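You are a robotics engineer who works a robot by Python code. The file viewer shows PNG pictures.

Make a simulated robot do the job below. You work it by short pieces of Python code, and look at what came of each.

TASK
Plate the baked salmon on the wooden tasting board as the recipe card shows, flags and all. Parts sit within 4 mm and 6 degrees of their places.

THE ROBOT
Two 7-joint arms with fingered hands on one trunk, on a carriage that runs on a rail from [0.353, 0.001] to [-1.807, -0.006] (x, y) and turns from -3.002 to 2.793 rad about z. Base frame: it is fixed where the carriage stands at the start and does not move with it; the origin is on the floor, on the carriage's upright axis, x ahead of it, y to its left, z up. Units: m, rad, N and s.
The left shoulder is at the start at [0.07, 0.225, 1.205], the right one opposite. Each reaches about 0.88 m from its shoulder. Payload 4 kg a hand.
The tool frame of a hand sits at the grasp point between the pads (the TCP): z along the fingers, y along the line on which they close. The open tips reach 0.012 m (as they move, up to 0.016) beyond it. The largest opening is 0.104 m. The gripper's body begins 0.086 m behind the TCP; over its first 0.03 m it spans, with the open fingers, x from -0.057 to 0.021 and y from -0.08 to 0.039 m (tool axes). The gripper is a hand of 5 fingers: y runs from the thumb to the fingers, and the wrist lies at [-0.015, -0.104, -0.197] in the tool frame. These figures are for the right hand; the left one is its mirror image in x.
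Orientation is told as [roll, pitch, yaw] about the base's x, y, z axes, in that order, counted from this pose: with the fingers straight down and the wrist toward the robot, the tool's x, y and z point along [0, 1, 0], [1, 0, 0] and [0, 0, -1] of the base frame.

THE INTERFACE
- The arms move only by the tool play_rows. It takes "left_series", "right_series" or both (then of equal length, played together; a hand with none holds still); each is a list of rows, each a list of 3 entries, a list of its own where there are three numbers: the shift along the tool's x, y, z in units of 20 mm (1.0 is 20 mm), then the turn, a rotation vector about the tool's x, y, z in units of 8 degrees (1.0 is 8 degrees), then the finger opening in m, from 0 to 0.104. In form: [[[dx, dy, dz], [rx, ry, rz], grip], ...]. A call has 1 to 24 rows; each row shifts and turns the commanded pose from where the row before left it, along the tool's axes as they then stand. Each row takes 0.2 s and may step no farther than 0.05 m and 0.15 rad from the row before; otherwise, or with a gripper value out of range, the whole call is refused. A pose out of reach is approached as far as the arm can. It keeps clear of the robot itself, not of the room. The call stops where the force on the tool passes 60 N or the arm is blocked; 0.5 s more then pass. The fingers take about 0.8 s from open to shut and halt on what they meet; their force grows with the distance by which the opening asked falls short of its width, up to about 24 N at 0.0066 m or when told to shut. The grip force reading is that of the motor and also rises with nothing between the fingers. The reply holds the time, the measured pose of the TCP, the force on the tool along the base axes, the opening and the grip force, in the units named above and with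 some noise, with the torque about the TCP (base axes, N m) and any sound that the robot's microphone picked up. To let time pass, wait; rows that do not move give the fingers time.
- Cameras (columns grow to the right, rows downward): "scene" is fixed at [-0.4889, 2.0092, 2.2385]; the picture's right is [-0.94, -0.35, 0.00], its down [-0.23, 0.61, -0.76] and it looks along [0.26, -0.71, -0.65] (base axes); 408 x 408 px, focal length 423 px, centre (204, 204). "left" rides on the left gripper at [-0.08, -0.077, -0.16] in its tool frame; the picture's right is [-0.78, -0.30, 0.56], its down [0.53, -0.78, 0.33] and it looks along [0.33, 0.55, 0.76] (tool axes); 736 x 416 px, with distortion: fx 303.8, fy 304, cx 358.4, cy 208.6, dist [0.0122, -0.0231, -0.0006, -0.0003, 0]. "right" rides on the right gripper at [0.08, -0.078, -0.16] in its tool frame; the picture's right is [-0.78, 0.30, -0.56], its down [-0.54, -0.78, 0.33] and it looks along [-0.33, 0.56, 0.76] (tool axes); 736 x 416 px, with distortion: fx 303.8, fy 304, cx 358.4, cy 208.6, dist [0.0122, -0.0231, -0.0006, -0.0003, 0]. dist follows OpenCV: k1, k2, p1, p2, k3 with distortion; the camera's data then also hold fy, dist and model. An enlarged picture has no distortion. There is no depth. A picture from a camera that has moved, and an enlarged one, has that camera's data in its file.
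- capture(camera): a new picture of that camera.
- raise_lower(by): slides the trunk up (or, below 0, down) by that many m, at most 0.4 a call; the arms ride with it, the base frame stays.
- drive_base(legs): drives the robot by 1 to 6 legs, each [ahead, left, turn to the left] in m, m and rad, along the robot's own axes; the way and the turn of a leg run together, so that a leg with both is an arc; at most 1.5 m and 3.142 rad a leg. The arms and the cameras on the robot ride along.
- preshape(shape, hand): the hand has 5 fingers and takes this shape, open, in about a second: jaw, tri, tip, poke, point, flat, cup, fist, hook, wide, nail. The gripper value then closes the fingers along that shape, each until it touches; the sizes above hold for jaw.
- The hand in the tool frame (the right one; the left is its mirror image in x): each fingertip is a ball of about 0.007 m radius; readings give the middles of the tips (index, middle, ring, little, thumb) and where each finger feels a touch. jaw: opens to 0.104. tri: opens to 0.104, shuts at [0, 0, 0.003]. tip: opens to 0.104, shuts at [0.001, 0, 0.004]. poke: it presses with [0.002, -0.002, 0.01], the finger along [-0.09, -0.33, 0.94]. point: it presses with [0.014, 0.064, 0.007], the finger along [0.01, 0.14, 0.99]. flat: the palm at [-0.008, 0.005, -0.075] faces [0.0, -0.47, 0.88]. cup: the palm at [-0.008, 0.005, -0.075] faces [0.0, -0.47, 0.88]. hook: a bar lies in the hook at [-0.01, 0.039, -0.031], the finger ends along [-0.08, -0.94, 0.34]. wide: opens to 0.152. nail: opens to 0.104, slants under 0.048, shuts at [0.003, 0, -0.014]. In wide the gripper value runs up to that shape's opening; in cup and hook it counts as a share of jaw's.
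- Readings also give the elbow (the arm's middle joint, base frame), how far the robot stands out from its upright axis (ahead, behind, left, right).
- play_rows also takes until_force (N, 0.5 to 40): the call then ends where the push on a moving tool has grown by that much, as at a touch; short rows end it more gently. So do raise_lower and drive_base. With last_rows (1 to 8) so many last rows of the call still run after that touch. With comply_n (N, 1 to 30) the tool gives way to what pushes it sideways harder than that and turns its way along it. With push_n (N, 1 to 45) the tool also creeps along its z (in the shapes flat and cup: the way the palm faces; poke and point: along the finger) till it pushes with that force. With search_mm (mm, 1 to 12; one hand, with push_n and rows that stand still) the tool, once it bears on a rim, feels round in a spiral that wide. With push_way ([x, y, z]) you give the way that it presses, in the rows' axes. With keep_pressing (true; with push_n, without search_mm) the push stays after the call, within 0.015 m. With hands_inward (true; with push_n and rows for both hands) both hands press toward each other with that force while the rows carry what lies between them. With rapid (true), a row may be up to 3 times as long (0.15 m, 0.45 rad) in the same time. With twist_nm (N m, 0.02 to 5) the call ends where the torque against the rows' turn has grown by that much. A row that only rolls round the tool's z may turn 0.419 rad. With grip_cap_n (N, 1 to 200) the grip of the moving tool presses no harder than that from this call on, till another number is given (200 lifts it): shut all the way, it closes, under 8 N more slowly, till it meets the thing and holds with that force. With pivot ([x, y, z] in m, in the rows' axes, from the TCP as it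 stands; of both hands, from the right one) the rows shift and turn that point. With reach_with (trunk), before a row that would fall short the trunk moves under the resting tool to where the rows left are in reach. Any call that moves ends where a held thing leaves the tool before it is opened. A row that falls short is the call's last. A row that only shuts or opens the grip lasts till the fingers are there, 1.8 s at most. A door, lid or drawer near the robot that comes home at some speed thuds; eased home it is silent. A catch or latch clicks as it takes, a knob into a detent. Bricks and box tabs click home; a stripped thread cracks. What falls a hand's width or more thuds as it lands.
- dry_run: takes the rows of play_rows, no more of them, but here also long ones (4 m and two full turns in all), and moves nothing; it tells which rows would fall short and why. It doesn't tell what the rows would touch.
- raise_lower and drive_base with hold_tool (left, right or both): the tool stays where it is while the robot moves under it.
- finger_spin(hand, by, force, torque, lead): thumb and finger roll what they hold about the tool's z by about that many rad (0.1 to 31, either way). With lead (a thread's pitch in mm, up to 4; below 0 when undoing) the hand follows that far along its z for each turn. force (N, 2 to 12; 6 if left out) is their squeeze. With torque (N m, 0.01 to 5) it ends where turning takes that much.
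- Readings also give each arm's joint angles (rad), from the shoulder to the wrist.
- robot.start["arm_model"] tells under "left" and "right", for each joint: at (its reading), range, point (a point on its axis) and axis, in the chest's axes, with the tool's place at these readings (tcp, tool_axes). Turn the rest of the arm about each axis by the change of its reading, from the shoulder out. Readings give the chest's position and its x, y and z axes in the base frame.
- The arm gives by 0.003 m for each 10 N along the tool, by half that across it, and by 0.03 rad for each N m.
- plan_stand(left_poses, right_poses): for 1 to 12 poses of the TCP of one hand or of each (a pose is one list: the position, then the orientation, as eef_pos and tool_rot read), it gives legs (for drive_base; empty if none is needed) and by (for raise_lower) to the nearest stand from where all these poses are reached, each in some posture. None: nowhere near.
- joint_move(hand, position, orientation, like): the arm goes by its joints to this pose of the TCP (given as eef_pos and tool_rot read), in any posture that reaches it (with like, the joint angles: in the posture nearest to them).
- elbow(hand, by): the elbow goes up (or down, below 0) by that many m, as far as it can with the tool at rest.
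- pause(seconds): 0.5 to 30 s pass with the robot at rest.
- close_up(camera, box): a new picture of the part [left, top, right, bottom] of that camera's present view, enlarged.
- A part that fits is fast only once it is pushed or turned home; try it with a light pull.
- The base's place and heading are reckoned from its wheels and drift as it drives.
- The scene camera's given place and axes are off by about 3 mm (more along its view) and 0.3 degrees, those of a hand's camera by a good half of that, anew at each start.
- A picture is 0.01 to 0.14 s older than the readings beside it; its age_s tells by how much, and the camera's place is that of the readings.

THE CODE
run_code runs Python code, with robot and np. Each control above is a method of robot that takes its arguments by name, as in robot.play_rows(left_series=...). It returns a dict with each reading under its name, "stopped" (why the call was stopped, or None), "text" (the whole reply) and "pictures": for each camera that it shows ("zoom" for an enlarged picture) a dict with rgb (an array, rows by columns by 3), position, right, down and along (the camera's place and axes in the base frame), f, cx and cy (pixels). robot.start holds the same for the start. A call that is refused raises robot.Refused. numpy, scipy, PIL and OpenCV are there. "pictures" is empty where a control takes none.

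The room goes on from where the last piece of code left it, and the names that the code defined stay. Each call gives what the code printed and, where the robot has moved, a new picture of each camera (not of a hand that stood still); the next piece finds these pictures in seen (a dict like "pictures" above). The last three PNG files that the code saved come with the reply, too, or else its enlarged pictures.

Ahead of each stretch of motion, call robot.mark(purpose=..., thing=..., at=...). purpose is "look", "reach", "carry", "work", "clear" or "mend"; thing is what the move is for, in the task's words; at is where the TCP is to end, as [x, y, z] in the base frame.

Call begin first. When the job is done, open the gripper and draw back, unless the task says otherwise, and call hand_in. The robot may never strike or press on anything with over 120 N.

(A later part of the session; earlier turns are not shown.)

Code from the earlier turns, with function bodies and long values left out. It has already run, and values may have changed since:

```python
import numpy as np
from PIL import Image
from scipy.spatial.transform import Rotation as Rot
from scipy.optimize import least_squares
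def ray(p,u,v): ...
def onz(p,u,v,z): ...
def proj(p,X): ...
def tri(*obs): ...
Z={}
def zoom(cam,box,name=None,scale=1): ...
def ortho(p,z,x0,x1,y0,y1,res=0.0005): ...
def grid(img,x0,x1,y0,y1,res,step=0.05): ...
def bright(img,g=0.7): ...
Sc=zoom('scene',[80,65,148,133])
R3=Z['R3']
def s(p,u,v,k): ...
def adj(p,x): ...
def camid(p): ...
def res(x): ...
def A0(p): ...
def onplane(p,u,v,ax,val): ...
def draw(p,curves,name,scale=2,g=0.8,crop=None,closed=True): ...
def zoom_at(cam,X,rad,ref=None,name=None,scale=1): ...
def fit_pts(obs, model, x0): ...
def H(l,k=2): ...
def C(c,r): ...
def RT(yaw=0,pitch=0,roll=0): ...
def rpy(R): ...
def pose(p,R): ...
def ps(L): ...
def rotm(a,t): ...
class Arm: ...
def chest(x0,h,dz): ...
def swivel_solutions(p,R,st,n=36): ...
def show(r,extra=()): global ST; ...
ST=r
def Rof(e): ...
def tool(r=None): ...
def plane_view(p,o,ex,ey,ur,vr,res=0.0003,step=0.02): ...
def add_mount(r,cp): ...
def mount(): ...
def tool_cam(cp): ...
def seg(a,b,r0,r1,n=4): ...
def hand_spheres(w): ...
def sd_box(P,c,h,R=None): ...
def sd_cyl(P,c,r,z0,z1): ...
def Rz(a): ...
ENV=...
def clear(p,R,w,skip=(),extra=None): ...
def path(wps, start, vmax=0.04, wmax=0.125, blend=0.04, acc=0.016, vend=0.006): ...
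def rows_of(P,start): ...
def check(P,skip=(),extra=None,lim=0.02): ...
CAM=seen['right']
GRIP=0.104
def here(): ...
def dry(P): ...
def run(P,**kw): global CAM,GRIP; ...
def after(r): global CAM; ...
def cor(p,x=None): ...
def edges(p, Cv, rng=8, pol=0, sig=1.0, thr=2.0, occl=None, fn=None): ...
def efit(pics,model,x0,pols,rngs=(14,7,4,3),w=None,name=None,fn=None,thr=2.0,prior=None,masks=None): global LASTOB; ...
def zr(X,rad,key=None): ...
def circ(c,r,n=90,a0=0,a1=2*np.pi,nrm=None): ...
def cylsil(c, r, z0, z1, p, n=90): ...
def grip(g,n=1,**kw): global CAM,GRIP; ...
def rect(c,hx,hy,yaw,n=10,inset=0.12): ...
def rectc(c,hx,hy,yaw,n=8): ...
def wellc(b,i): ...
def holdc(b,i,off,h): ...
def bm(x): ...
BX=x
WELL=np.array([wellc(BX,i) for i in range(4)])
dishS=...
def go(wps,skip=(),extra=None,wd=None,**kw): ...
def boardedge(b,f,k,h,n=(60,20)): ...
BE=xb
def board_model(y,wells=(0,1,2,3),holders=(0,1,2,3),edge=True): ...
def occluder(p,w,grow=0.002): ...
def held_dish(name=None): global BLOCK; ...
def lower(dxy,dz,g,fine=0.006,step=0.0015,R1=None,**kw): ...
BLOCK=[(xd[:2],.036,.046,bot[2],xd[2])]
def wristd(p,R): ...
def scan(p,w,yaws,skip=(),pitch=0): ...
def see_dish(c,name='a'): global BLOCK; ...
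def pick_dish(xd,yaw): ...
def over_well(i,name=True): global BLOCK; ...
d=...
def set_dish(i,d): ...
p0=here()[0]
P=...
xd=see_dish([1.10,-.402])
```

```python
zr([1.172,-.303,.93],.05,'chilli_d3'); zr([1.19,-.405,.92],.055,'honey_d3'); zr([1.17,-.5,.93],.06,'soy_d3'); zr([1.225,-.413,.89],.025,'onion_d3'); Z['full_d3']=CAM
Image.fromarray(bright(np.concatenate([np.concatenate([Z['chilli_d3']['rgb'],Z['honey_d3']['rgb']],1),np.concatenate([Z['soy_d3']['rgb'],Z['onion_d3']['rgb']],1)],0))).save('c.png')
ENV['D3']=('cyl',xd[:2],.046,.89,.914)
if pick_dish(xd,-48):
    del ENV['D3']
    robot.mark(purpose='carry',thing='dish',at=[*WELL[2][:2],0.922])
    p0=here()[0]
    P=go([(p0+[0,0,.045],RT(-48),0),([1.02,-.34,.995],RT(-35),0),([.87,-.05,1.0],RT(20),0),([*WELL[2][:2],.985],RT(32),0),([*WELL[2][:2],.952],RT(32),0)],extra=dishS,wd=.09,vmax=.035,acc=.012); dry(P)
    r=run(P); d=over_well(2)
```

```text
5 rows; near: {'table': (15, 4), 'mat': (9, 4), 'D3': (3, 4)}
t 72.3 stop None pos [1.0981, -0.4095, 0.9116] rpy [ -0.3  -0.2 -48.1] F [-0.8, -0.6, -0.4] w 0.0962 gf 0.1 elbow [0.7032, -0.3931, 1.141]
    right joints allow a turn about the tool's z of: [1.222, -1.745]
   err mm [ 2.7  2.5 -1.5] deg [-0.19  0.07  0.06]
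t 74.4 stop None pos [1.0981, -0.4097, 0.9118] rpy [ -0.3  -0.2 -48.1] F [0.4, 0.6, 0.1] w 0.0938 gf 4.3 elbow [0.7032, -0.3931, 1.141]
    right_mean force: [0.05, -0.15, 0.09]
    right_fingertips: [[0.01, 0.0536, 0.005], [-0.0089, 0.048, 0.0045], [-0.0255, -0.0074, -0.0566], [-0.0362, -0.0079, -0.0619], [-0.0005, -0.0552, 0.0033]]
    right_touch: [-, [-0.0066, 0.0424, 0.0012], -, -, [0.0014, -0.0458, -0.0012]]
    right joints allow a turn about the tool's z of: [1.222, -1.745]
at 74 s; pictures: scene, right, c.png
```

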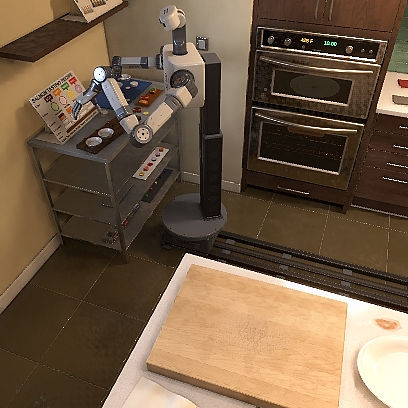

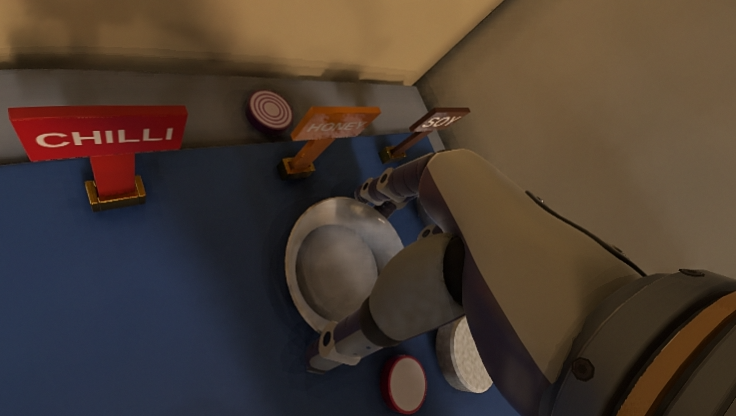

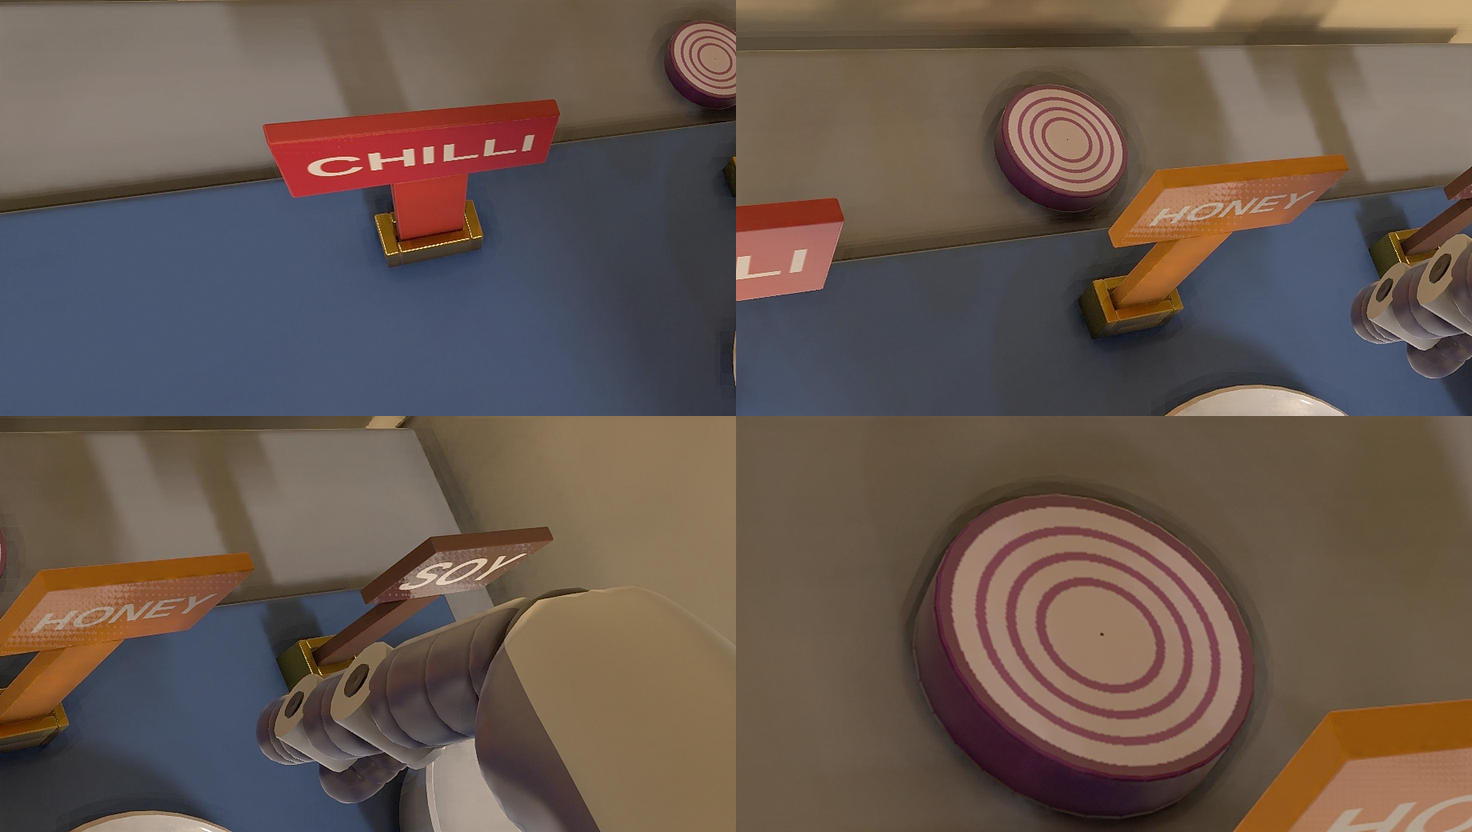

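```python
LOG=[]; CMD=None
def run(P,**kw):
    global CAM,GRIP,CMD
    h=here(); rows=rows_of(P,h)
    if CMD is None: CMD=(h[0].copy(),h[1].copy())
    for i in range(0,len(rows),24):
        r=robot.play_rows(right_series=rows[i:i+24],**kw)
        if r['stopped']: break
    GRIP=P[-1][2]; after(r); p,R=tool_cam(CAM)
    if r['stopped']: CMD=None; s=''
    else:
        cp,cR=CMD
        for d,w,g in rows: cp=cp+cR@np.array(d)*.02; cR=cR@Rot.from_rotvec(np.array(w)*np.radians(8)).as_matrix()
        CMD=(cp,cR); LOG.append((p-cp,np.array(r['right_eef_pos'])-cp)); s='| vs integrated: cam %s read %s'%((LOG[-1][0]*1000).round(1),(LOG[-1][1]*1000).round(1))
    print('   err mm',((p-P[-1][0])*1000).round(1),'deg',np.degrees(Rot.from_matrix(R@P[-1][1].T).as_rotvec()).round(2),s); return r
def show(r,extra=()):
    global ST
    ST=r
    print('t',r['time'],'stop',r['stopped'] and r['stopped'][:75],'pos',r['right_eef_pos'],'rpy',np.degrees(r['right_tool_rot']).round(1),'F',r['right_force'],'w',r['right_gripper_width'],'gf',r['right_grip_force'],'elbow',r['right_elbow'])
    for l in r['text'].split('\n'):
        k=l.split(':')[0]
        if k in extra or not (k.startswith('left_') or k.startswith('right joints allow') or k.startswith('stopped in row') or k in ('time','right_eef_pos','right_tool_rot','right_force','right_moment','right_gripper_width','right_grip_force','right_shape','right_fingertips','right_joint angles','right_elbow','trunk travel left (down, up)','robot x, y, heading','stands out','chest position','chest axes')): print('   ',l)
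r=robot.pause(seconds=0.5); show(r,('right_fingertips',))
if r['right_grip_force']>7 and .075<r['right_gripper_width']<.092:
    del ENV['D3']
    robot.mark(purpose='carry',thing='dish',at=[*WELL[2][:2],0.922])
    p0=here()[0]
    P=go([(p0+[0,0,.045],RT(-48),0),([1.02,-.34,.995],RT(-35),0),([.87,-.05,1.0],RT(20),0),([*WELL[2][:2],.985],RT(32),0),([*WELL[2][:2],.952],RT(32),0)],extra=dishS,wd=.09,vmax=.035,acc=.012); dry(P)
    r=run(P); d=over_well(2)
```

```text
t 74.9 stop None pos [1.098, -0.4094, 0.912] rpy [ -0.3  -0.2 -48.1] F [-0.1, -0.2, -0.2] w 0.0922 gf 9.0 elbow [0.7032, -0.3931, 1.141]
    right_mean force: [-0.17, -0.04, 0.05]
    right_fingertips: [[0.0097, 0.052, 0.0045], [-0.009, 0.0498, 0.004], [-0.0254, -0.0072, -0.0591], [-0.0362, -0.0081, -0.0646], [-0.0006, -0.0501, 0.0034]]
    right_touch: [[0.0087, 0.0468, -0.0007], [-0.0067, 0.0451, 0.0019], -, -, [0.001, -0.0442, -0.0004]]
at 75 s; pictures: scene
```

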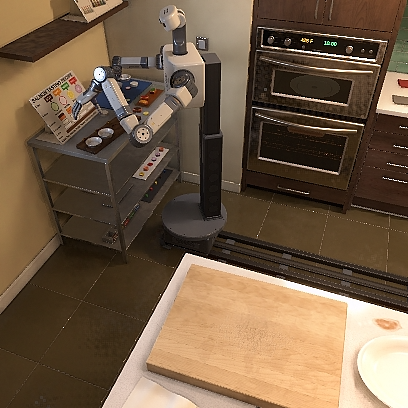

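```python
del ENV['D3']
robot.mark(purpose='carry',thing='dish',at=[*WELL[2][:2],0.922])
p0=here()[0]
P=go([(p0+[0,0,.045],RT(-48),0),([1.02,-.34,.995],RT(-35),0),([.87,-.05,1.0],RT(20),0),([*WELL[2][:2],.985],RT(32),0),([*WELL[2][:2],.952],RT(32),0)],extra=dishS,wd=.09,vmax=.035,acc=.012); dry(P)
r=run(P); d=over_well(2)
```

```text
22 rows; near: {'table': (8, 0), 'mat': (2, 0)}
every row is in reach
t 79.8 stop None pos [0.812, 0.0765, 0.9528] rpy [ 0.2 -0.2 31.7] F [-0.1, -0.6, -1.2] w 0.0891 gf 9.0 elbow [0.7087, -0.2969, 1.054]
    right_touch: [[0.008, 0.0449, -0.0006], [-0.0076, 0.0439, 0.002], -, -, [0.0007, -0.0441, -0.0025]]
   err mm [-0.1  1.   1.4] deg [ 0.35 -0.22 -0.34] | vs integrated: cam [-0.1  1.   1.4] read [ 0.  -0.4  0.8]
fit [ 0.814   0.0784  0.9561 -0.0194  0.046 ] inl 46 / 46 of 90 med px 0.06
rim in tool [-0.0007  0.002  -0.0027] tilt deg [-1.1101  2.6331] bottom [0.8145 0.0773 0.9321]
fit [0.8194 0.1338 0.9034] inl 119 / 145 of 576 med px 0.46
delta [-0.0027  0.0021 -0.0287]
at 80 s; pictures: scene, right, a.png, b.png
```

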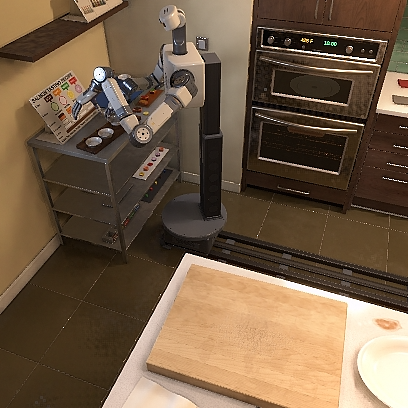

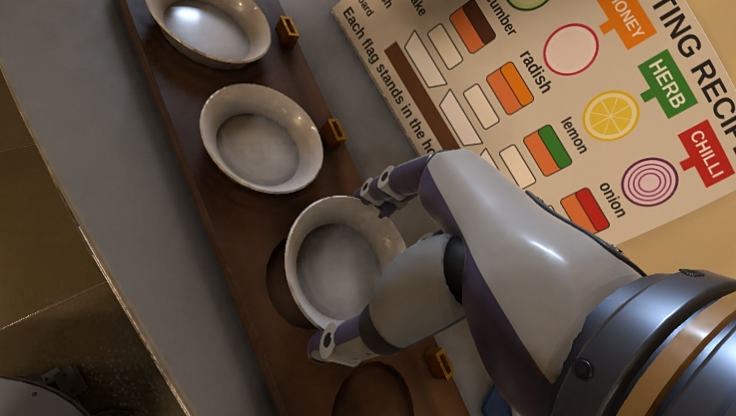

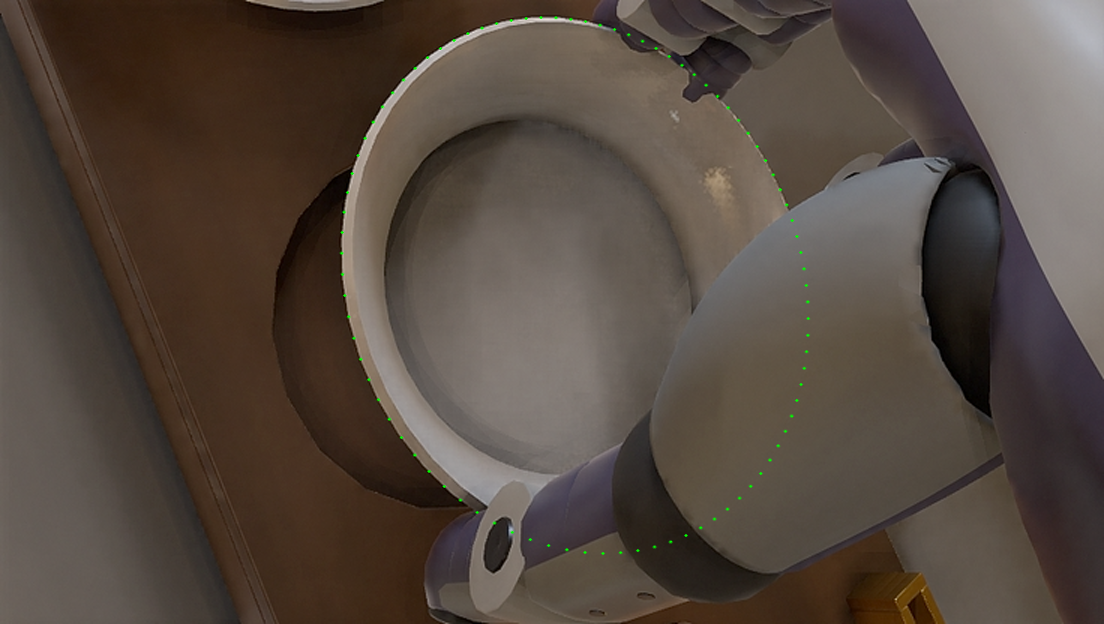

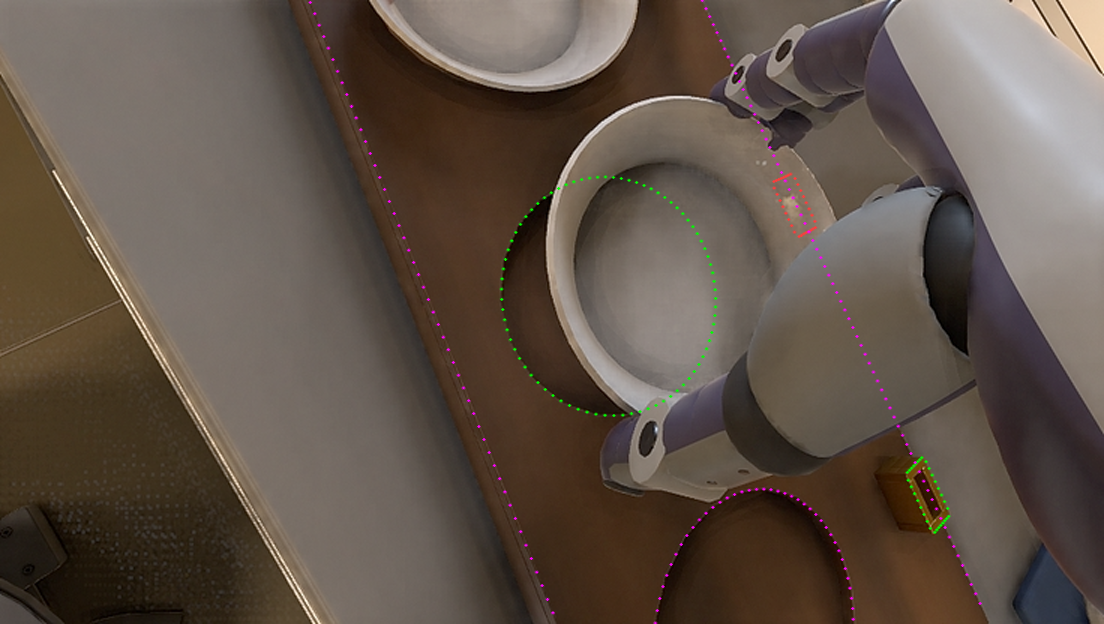

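```python
print(set_dish(2,np.array([-.0025,.0015,d[2]])))
```

```text
t 82.7 stop stopped in row 10 (right hand): the force on the tool changed by as much as pos [0.8109, 0.0779, 0.9194] rpy [ 0.2 -0.2 31.7] F [0.1, 0.5, 0.4] w 0.0927 gf 9.2 elbow [0.6942, -0.2979, 1.0496]
    right_touch: [[0.008, 0.0446, 0.0005], [-0.0076, 0.044, 0.0015], -, -, [0.0011, -0.0446, -0.0012]]
   err mm [ 1.2 -0.1  0.6] deg [0.03 0.09 0.02] 
fit [ 0.8124  0.0799  0.9207 -0.0023 -0.0014] inl 46 / 46 of 90 med px 0.05
rim in tool [-0.0005  0.0018 -0.0019] tilt deg [-0.1312 -0.0776] bottom [0.8124 0.08   0.8967]
fit [0.8204 0.1332 0.9019] inl 95 / 110 of 576 med px 0.34
delta [ 0.0003 -0.0012  0.0052]
t 84.4 stop None pos [0.811, 0.078, 0.9192] rpy [ 0.2 -0.2 31.7] F [-0.6, 0.3, 0.1] w 0.1026 gf 0.1 elbow [0.6942, -0.2979, 1.0496]
    right_mean force: [-0.12, -0.23, 0.13]
    right_fingertips: [[0.0075, 0.0575, 0.0039], [-0.0076, 0.0589, 0.0038], [-0.0254, -0.0066, -0.0556], [-0.0371, -0.0072, -0.0616], [0.0002, -0.0594, 0.0018]]
True
at 84 s; pictures: scene, right, a.png, b.png
```

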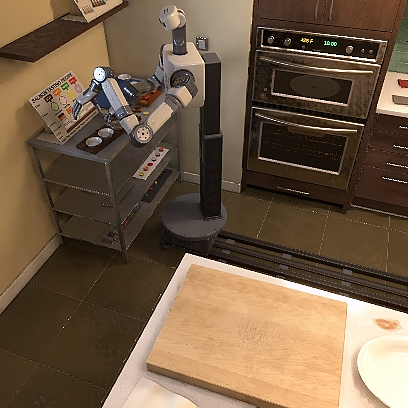

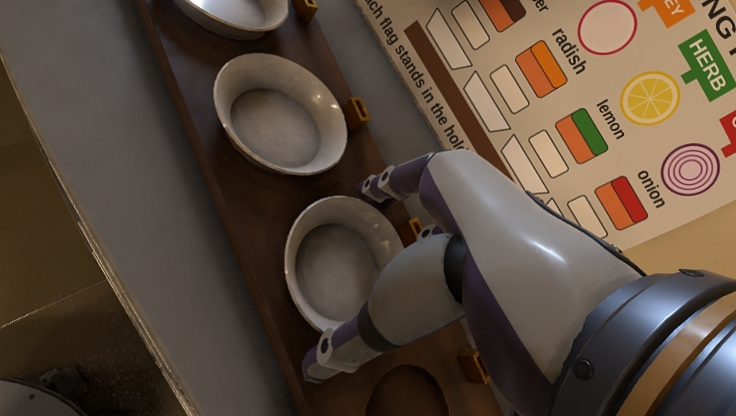

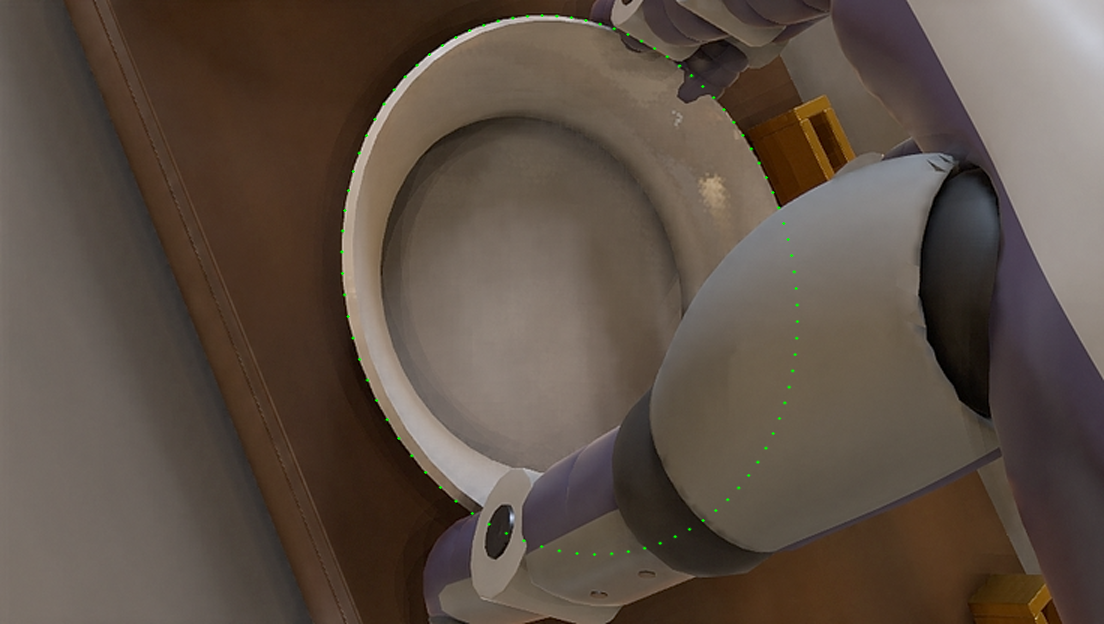

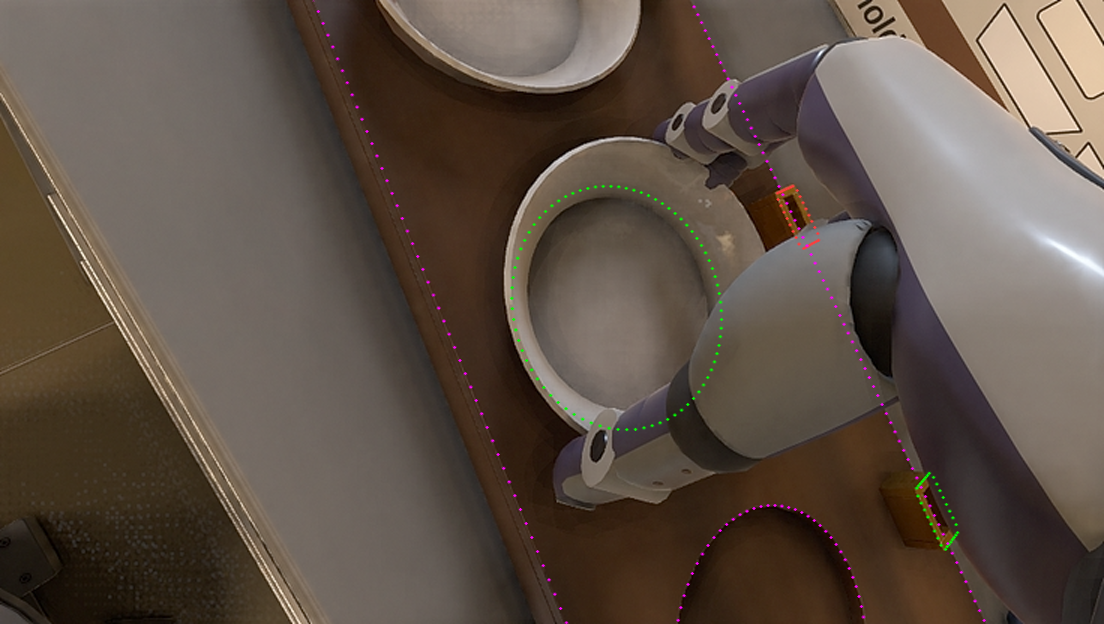

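```python
F=Z['full_d3']; BLOCK=[]
o1,d1=ray(R3,760/1.5,457/1.5)
for uv in [(410,90),(505,3)]:
    o2,d2=ray(F,*uv); o3,d3=ray(A0(Sc),455/2.5,47/2.5)
    t=np.linalg.solve(np.c_[d1[:2],-d2[:2]],(o2-o1)[:2]); print('wall corner',o1+t[0]*d1)
print('cart corner',onz(Z['soy_d3'],413,429-416,.8835), 'onion',onz(Z['onion_d3'],1102-736,634-416,.8935), tri((Z['onion_d3'],1102-736,634-416),(Z['honey_d2'],554/1.5,(890-624)/1.5)))
x=efit(R3,lambda x:[circ([x[0],x[1],.9135],.046)],[1.107,-.537],[1],rngs=(14,7,4,3))
# flag model: sign and stem as plates; x=(px,py,pz of stem foot, yaw, lean fwd, lean side)
def flagframe(x): return np.array(x[:3]),Rot.from_euler('z',x[3]).as_matrix()@Rot.from_rotvec([x[5],x[4],0]).as_matrix()
def fpt(x,l):
    c,Rr=flagframe(x); return c+np.array(l)@Rr.T
ch=Z['chilli_d3'];ho=Z['honey_d3'];he=Z['herb_d2']
def resf(y):
    T,Wd,Hs,Ht=y[:4]; out=[]
    a=np.r_[y[4:6],.8895,y[6:9]]; b=np.r_[y[9:11],.8895,y[11:14]]
    for l,uv in [((T,Wd,Ht),(264,125)),((T,-Wd,Ht),(556,100)),((-T,Wd,Ht),(268,141)),((-T,-Wd,Ht),(559,115)),((-T,Wd,Hs),(295,197)),((-T,-Wd,Hs),(547,161))]: out+=list(proj(ch,fpt(a,l))-uv)
    for l,uv in [((T,Wd,Ht),(709,20)),((T,-Wd,Ht),(831,324)),((-T,Wd,Ht),(691,18)),((-T,-Wd,Ht),(813,326)),((-T,Wd,Hs),(579,126)),((-T,-Wd,Hs),(690,412))]: out+=list(proj(he,fpt(b,l))-np.array(uv)/1.5)
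    out+=list(y[[7,8,12,13]]/.05)+[(Wd-.023)/.0002]
    return np.array(out)
s_=least_squares(resf,[.002,.023,.054,.08,1.172,-.303,0,0,0,1.172,-.205,0,0,0],x_scale=.001); print(s_.x,np.abs(s_.fun).max())
```

```text
wall corner [ 1.2744 -0.6347  0.8633]
wall corner [ 1.2746 -0.6348  0.8632]
cart corner [ 1.2572 -0.6121  0.8835] onion [ 1.2217 -0.4087  0.8935] (array([ 1.2192, -0.4053,  0.8974]), [1.1, 1.1])
fit [ 1.1089 -0.5466] inl 90 / 90 of 90 med px 0.25
[ 0.0017  0.023   0.0491  0.0746  1.1738 -0.3086 -0.0203  0.0143 -0.0117  1.1785 -0.2047 -0.0192  0.008  -0.0099] 1.0204274279341234
at 84 s; pictures: none, as the robot has not moved
```

```python
ENV['side']=('box',(.7,-1.13,1),(.6,.5,1)); ENV['D4']=('cyl',(1.107,-.547),.046,.89,.914)
for n,(x,y) in dict(herb=(1.176,-.205),chilli=(1.173,-.308),honey=(1.171,-.406),soy=(1.167,-.505)).items():
    ENV['flag_'+n]=('box',(x,y,.955),(.003,.024,.015)); ENV['stem_'+n]=('box',(x,y,.92),(.003,.007,.03)); ENV['mh_'+n]=('box',(x,y,.898),(.0065,.012,.008))
p0=here()[0]
P=go([(p0+[0,0,.06],RT(32),.104),([.92,-.20,1.01],RT(0),.104),([1.06,-.50,1.0],RT(-30),.104),([1.105,-.545,.985],RT(-32),.104),([1.106,-.546,.95],RT(-32),.104)]); dry(P)
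robot.mark(purpose='reach',thing='dish',at=[1.107,-.547,.912])
r=run(P); xd=see_dish([1.107,-.547])
```

```text
23 rows; near: {'board': (11, 0), 'h3': (20, 0), 'W3': (5, 0)}
every row is in reach
t 89.5 stop None pos [1.1081, -0.5461, 0.9515] rpy [ -0.4  -0.2 -31.9] F [-0.2, 0.2, -0.1] w 0.1026 gf 0.1 elbow [0.7025, -0.422, 1.2001]
   err mm [ 2.4 -0.2  1.9] deg [-0.36  0.18  0.01] | vs integrated: cam [ 2.4 -0.2  1.9] read [ 2.1 -0.1  1.5]
fit [ 1.1066 -0.5485  0.9135] inl 64 / 65 of 90 med px 0.25
at 90 s; pictures: scene, right, a.png
```

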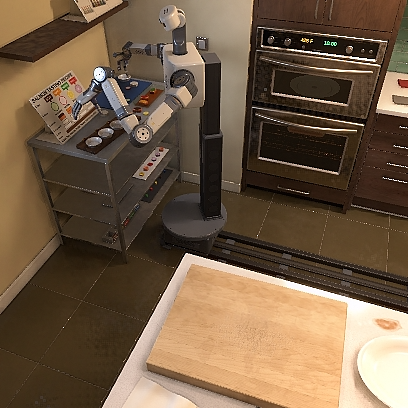

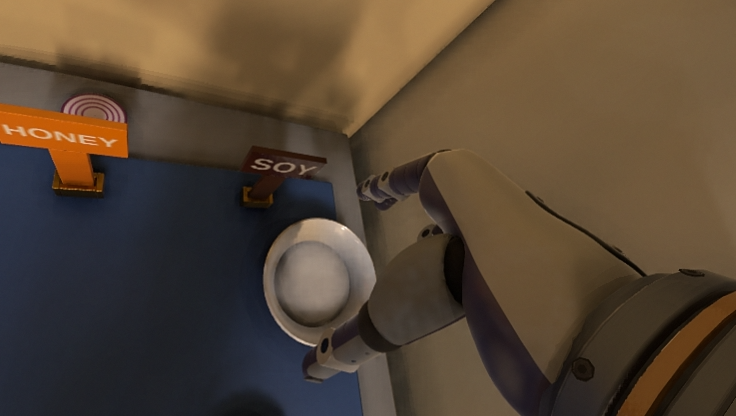

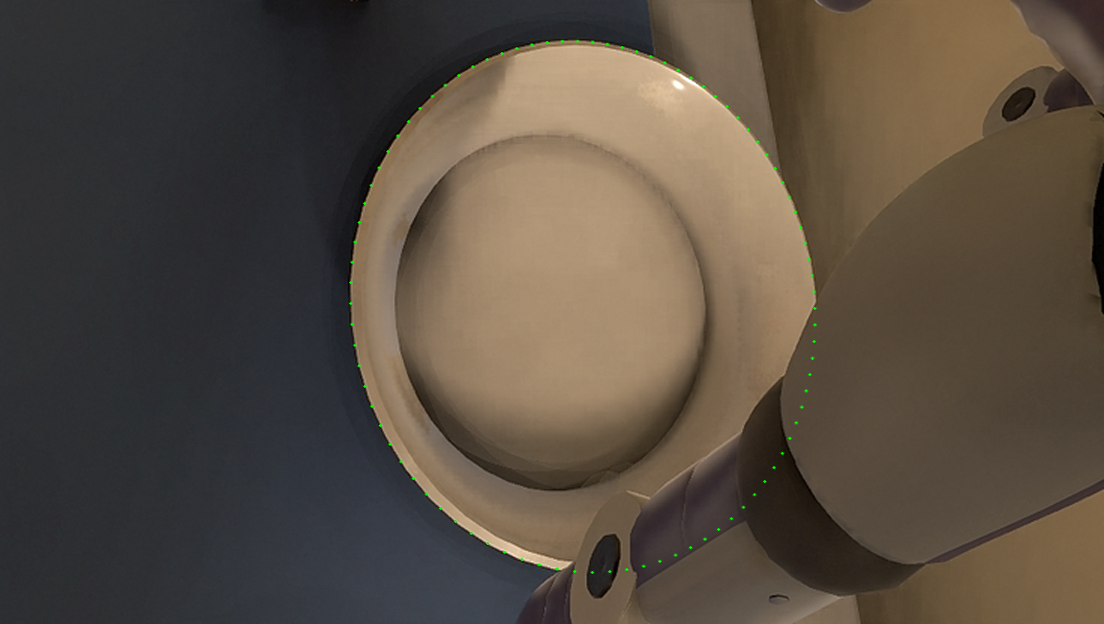

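```python
zr([1.17,-.505,.93],.05,'soy_d4'); zr([1.18,-.41,.93],.05,'honey_d4')
def close(cap):
    r=grip(0,grip_cap_n=cap)
    if r['right_grip_force']<.85*cap: r=robot.pause(seconds=0.6); show(r,('right_fingertips',))
    return r
def pick_dish(xd,yaw):
    P=go([([xd[0],xd[1],xd[2]+.022],RT(yaw),.104),([xd[0],xd[1],xd[2]-.002],RT(yaw),.104)],vmax=.015,acc=.008,vend=.004); dry(P)
    r=run(P)
    if r['stopped']: return False
    r=close(9); return .075<r['right_gripper_width']<.099 and r['right_grip_force']>7
if pick_dish(xd,-32):
    del ENV['D4']
    robot.mark(purpose='carry',thing='dish',at=[*WELL[3][:2],0.922])
    p0=here()[0]
    P=go([(p0+[0,0,.04],RT(-32),0),([1.02,-.46,.99],RT(-22),0),([.87,-.15,.99],RT(22),0),([*WELL[3][:2],.98],RT(32),0),([*WELL[3][:2],.952],RT(32),0)],extra=dishS,wd=.09,vmax=.035,acc=.012); dry(P)
```

```text
5 rows; near: {'table': (15, 4), 'side': (20, 2), 'mat': (10, 4), 'D4': (2, 4)}
every row is in reach
t 90.9 stop None pos [1.1061, -0.5483, 0.9105] rpy [  0.4   0.2 -31.9] F [-0.2, 0.4, 0.5] w 0.1026 gf 0.1 elbow [0.712, -0.4087, 1.1788]
   err mm [-0.3  0.2  0.7] deg [ 0.3  -0.22  0.06] | vs integrated: cam [ 2.  -0.2  2.6] read [ 1.8 -0.3  0.9]
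t 92.1 stop None pos [1.1063, -0.5483, 0.9106] rpy [  0.4   0.2 -31.9] F [-0.4, -0.1, -0.5] w 0.0898 gf 8.2 elbow [0.712, -0.4087, 1.1788]
    right_mean force: [0.17, -0.21, 0.06]
    right_fingertips: [[0.009, 0.0525, 0.0051], [-0.0085, 0.0479, 0.0039], [-0.0254, -0.0066, -0.0556], [-0.0371, -0.0072, -0.0616], [0.0005, -0.0549, 0.0029]]
    right_touch: [-, [-0.0091, 0.043, 0.0007], -, -, [0.0006, -0.0467, 0.0008]]
23 rows; near: {'table': (10, 0), 'side': (20, 0), 'mat': (4, 0), 'flag_soy': (16, 1), 'mh_soy': (20, 0)}
right hand would fall short: row 19, 20 (row 19: joint 4 at its end (1 is at the shoulder); short by 0.012 m and 0.017 rad; another posture of the arm reaches the last pose; with reach_with the robot looks for a place from which the rows are in reach)
at 92 s; pictures: scene, right, 152_zoom.png, 153_zoom.png
```

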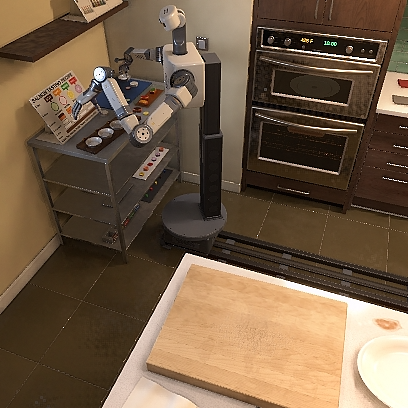

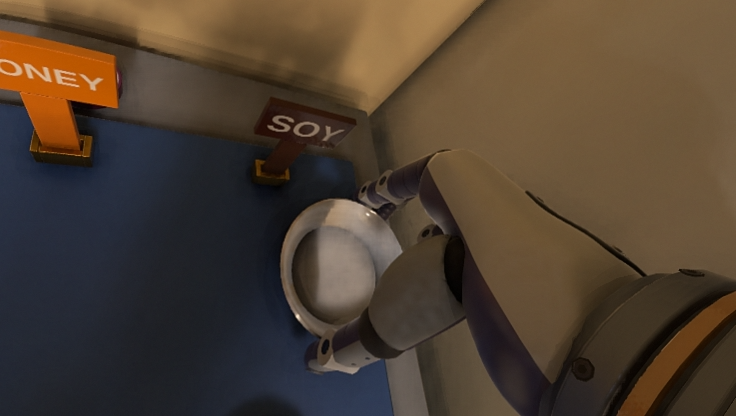

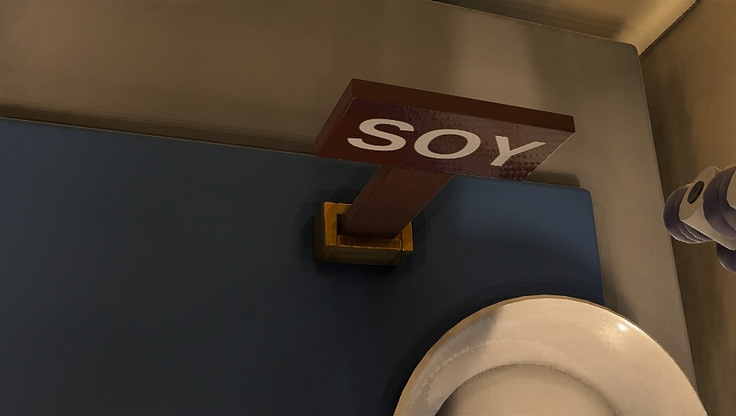

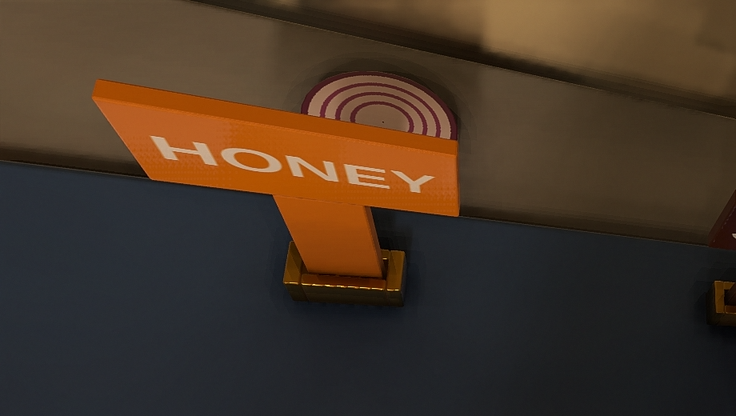

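```python
r=robot.raise_lower(by=0.08); after(r); CMD=None
P=go([([1.02,-.46,.995],RT(-22),0),([.87,-.15,.99],RT(22),0),([*WELL[3][:2],.98],RT(32),0),([*WELL[3][:2],.952],RT(32),0)],extra=dishS,wd=.09,vmax=.035,acc=.012)
def dry(P):
    t=robot.dry_run(right_series=rows_of(P,here())[:24])['text']; print(t.split('\nright fingertips')[0],'| wrist %.3f..%.3f'%(min(wristd(p,R) for p,R,g in P),max(wristd(p,R) for p,R,g in P))); return t.startswith('every row')
if dry(P) and r['right_grip_force']>7:
    r=run(P); d=over_well(3)
```

```text
t 93.7 stop None pos [1.1052, -0.5488, 0.9916] rpy [  0.4   0.2 -31.9] F [-0.1, -0.2, -0.3] w 0.0887 gf 8.9 elbow [0.709, -0.4108, 1.2608]
    right_touch: [[0.0094, 0.0436, 0.0001], [-0.0082, 0.043, 0.0013], -, -, [0.0003, -0.0451, 0.0008]]
22 rows; near: {}
every row is in reach | wrist 0.283..0.621
t 98.5 stop None pos [0.7912, -0.034, 0.9521] rpy [-0.2  0.2 31.9] F [0.0, 0.4, -1.4] w 0.0891 gf 9.1 elbow [0.5626, -0.384, 1.1433]
    right_touch: [[0.0088, 0.0444, 0.0014], [-0.0087, 0.0428, 0.0015], -, -, [0.0001, -0.0461, 0.0003]]
   err mm [-3.5 -1.5 -1.2] deg [-0.2   0.1   0.04] | vs integrated: cam [-3.5 -1.5 -1.2] read [-5.4 -2.   0.1]
fit [ 0.793  -0.0327  0.9522 -0.0402  0.0699] inl 49 / 49 of 90 med px 0.07
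rim in tool [ 0.0007  0.0003 -0.0014] tilt deg [-2.3009  4.0064] bottom [ 0.794  -0.0344  0.9283]
fit [0.8197 0.1326 0.9027] inl 73 / 88 of 464 med px 0.28
delta [ 0.0027  0.0036 -0.0255]
at 98 s; pictures: scene, right, left, a.png, b.png
```

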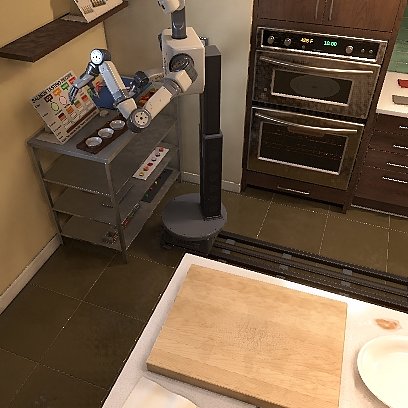

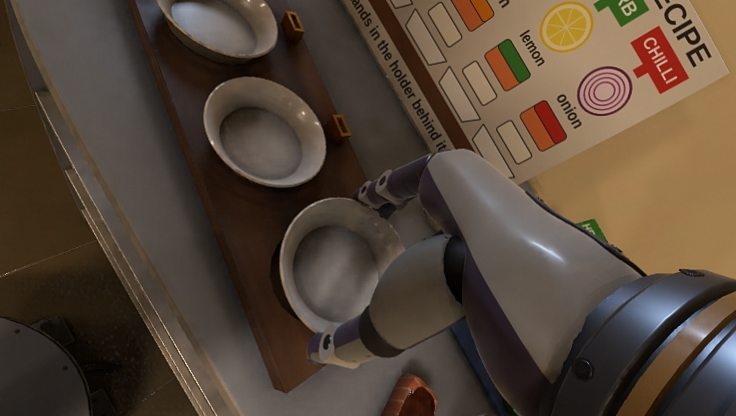

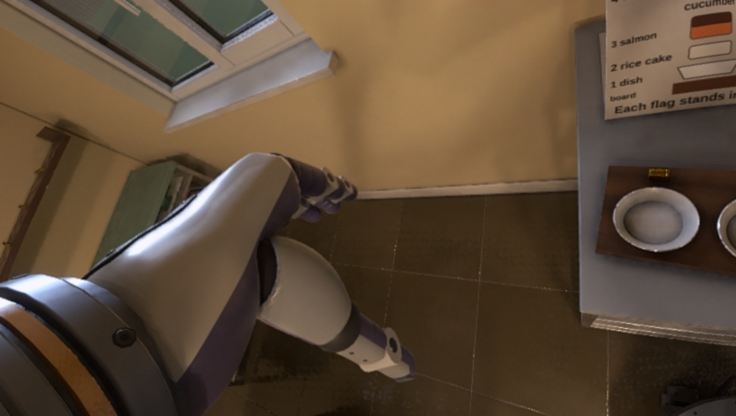

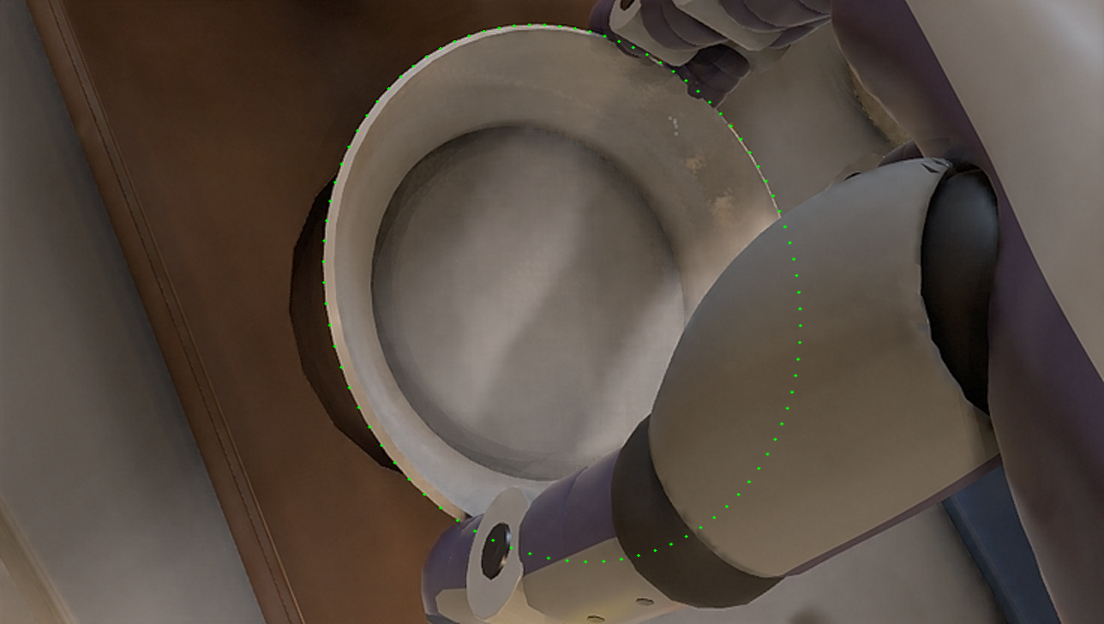

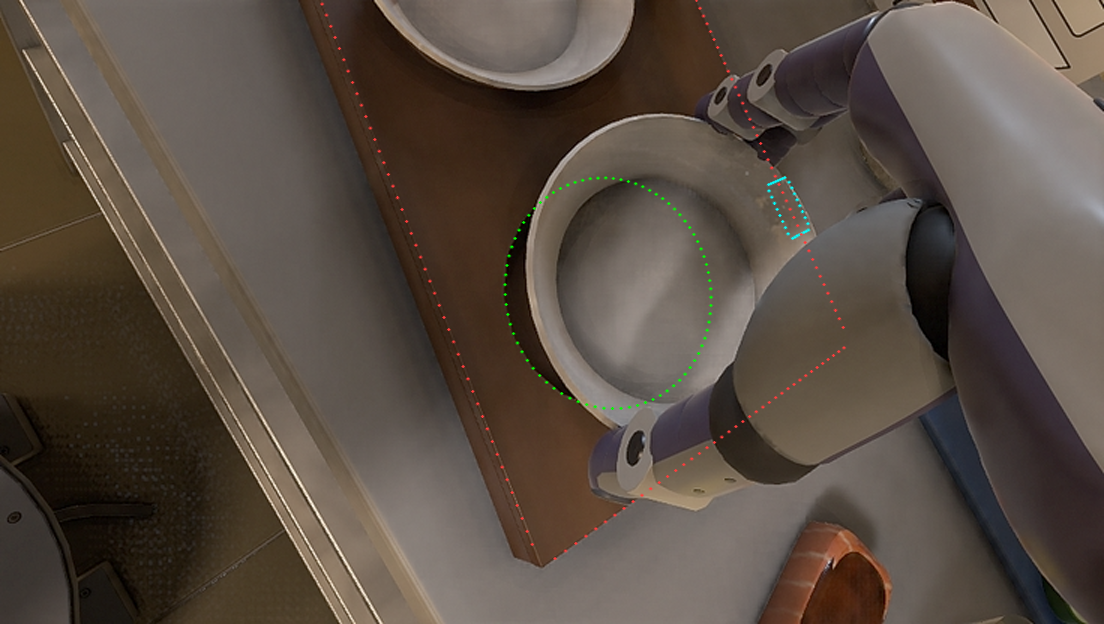

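```python
def set_dish(i,d,R1=None):
    r=lower(d[:2],d[2]-.0065,0,R1=R1,until_force=2.5)
    d=over_well(i)
    if np.hypot(*d[:2])<.0022 and d[2]>.0035:
        robot.mark(purpose='clear',thing='dish',at=[*WELL[i][:2],0.98]); grip(.104); ENV['W%d'%(i+1)]=('cyl',WELL[i][:2],.046,.9,.922); return True
    return False
R1=Rot.from_rotvec(-np.array([-0.0699,-0.0402,0])*.85).as_matrix()@here()[1]
print(set_dish(3,np.array([.0035,.0021,-.0255]),R1))
```

```text
t 101.2 stop stopped in row 10 (right hand): the force on the tool changed by as much as pos [0.798, -0.0301, 0.9211] rpy [ 3.6 -0.1 32.1] F [-0.7, 0.2, 0.7] w 0.0889 gf 9.5 elbow [0.5604, -0.3836, 1.1452]
    right_touch: [[0.0078, 0.0441, 0.001], [-0.0078, 0.0423, 0.0029], -, -, [0.0007, -0.0461, 0.0006]]
   err mm [ 2.4 -0.5  1.7] deg [-0.13 -0.27  0.02] 
fit [ 0.7982 -0.0315  0.9225 -0.0141  0.024 ] inl 48 / 50 of 90 med px 0.22
rim in tool [ 0.0009 -0.0004 -0.002 ] tilt deg [-0.8051  1.3733] bottom [ 0.7985 -0.032   0.8985]
fit [0.8141 0.134  0.9087] inl 79 / 91 of 464 med px 0.19
delta [-0.0074  0.0027  0.0102]
False
at 101 s; pictures: scene, right, a.png, b.png
```

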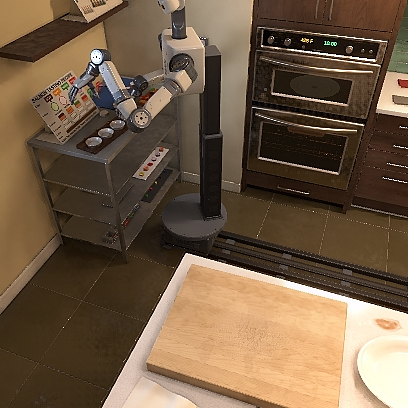

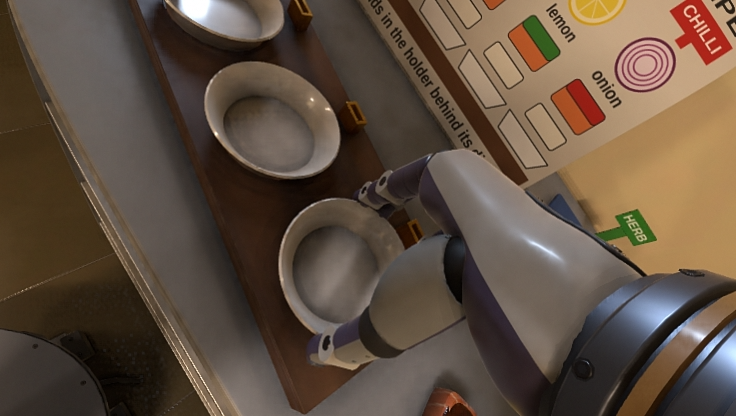

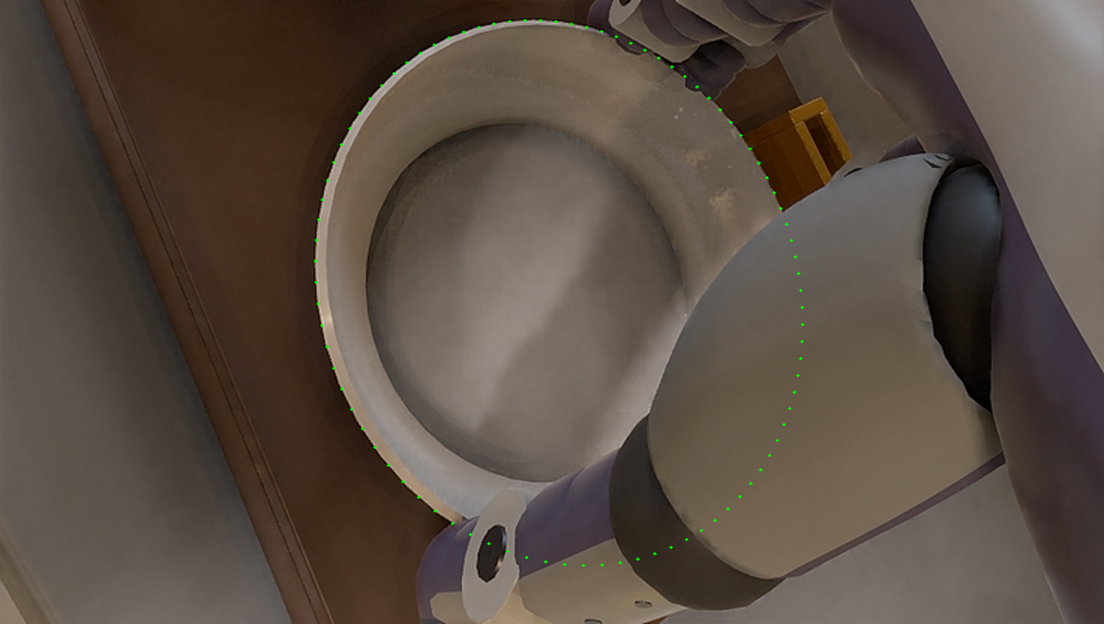

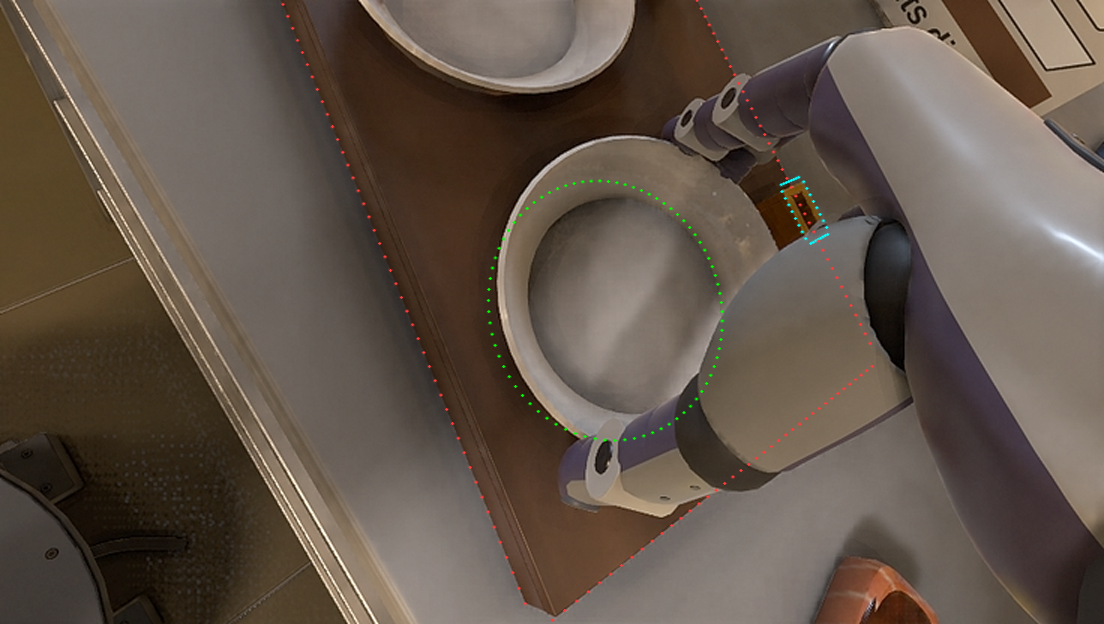

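```python
BM=np.array([.8198,.1327,.9030,BX[3]])
def see_board(hs,ws=(),name='b',w=.09,yawfree=False,x0=None):
    pics=[zr(holdc(BM,j,.07,.016),.035) for j in hs if (lambda u:15<u[0]<720 and 15<u[1]<400)(proj(CAM,holdc(BM,j,.07,.016)))]
    tp=here()[0]; pics.append(zr([tp[0],tp[1],.903],.11))
    def mod(y):
        b=[y[0],y[1],y[2],y[3] if yawfree else BM[3]]; e=boardedge(b,*BE,n=(120,40))
        return board_model(b,ws,hs)
    x0=(BM if yawfree else BM[:3]) if x0 is None else x0
    xb=efit(pics,mod,x0,[0]*len(ws)+[1]*len(hs)+[0],w=w,rngs=(7,5,4,3),thr=1.0,prior=[.0007]*3+([.003] if yawfree else []))
    if name: Image.fromarray(np.concatenate([draw(p,mod(xb),None,scale=1) for p in pics],0)).save(name+'.png')
    return np.r_[xb[:3],xb[3] if yawfree else BM[3]]
xd,bot=held_dish(); BLOCK=[(xd[:2],.036,.046,bot[2],xd[2])]+[(WELL[j][:2],.036,.047,.9,.923) for j in range(3)]
b=see_board([1,2,3]); print(wellc(b,3)-bot)
```

```text
fit [ 0.7982 -0.0315  0.9225 -0.0144  0.0236] inl 48 / 50 of 90 med px 0.23
rim in tool [ 0.0008 -0.0004 -0.002 ] tilt deg [-0.8252  1.3522] bottom [ 0.7985 -0.032   0.8985]
fit [0.8204 0.1315 0.9023] inl 120 / 158 of 1248 med px 0.49
[-0.0012  0.0002  0.0038]
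at 101 s; pictures: b.png
```

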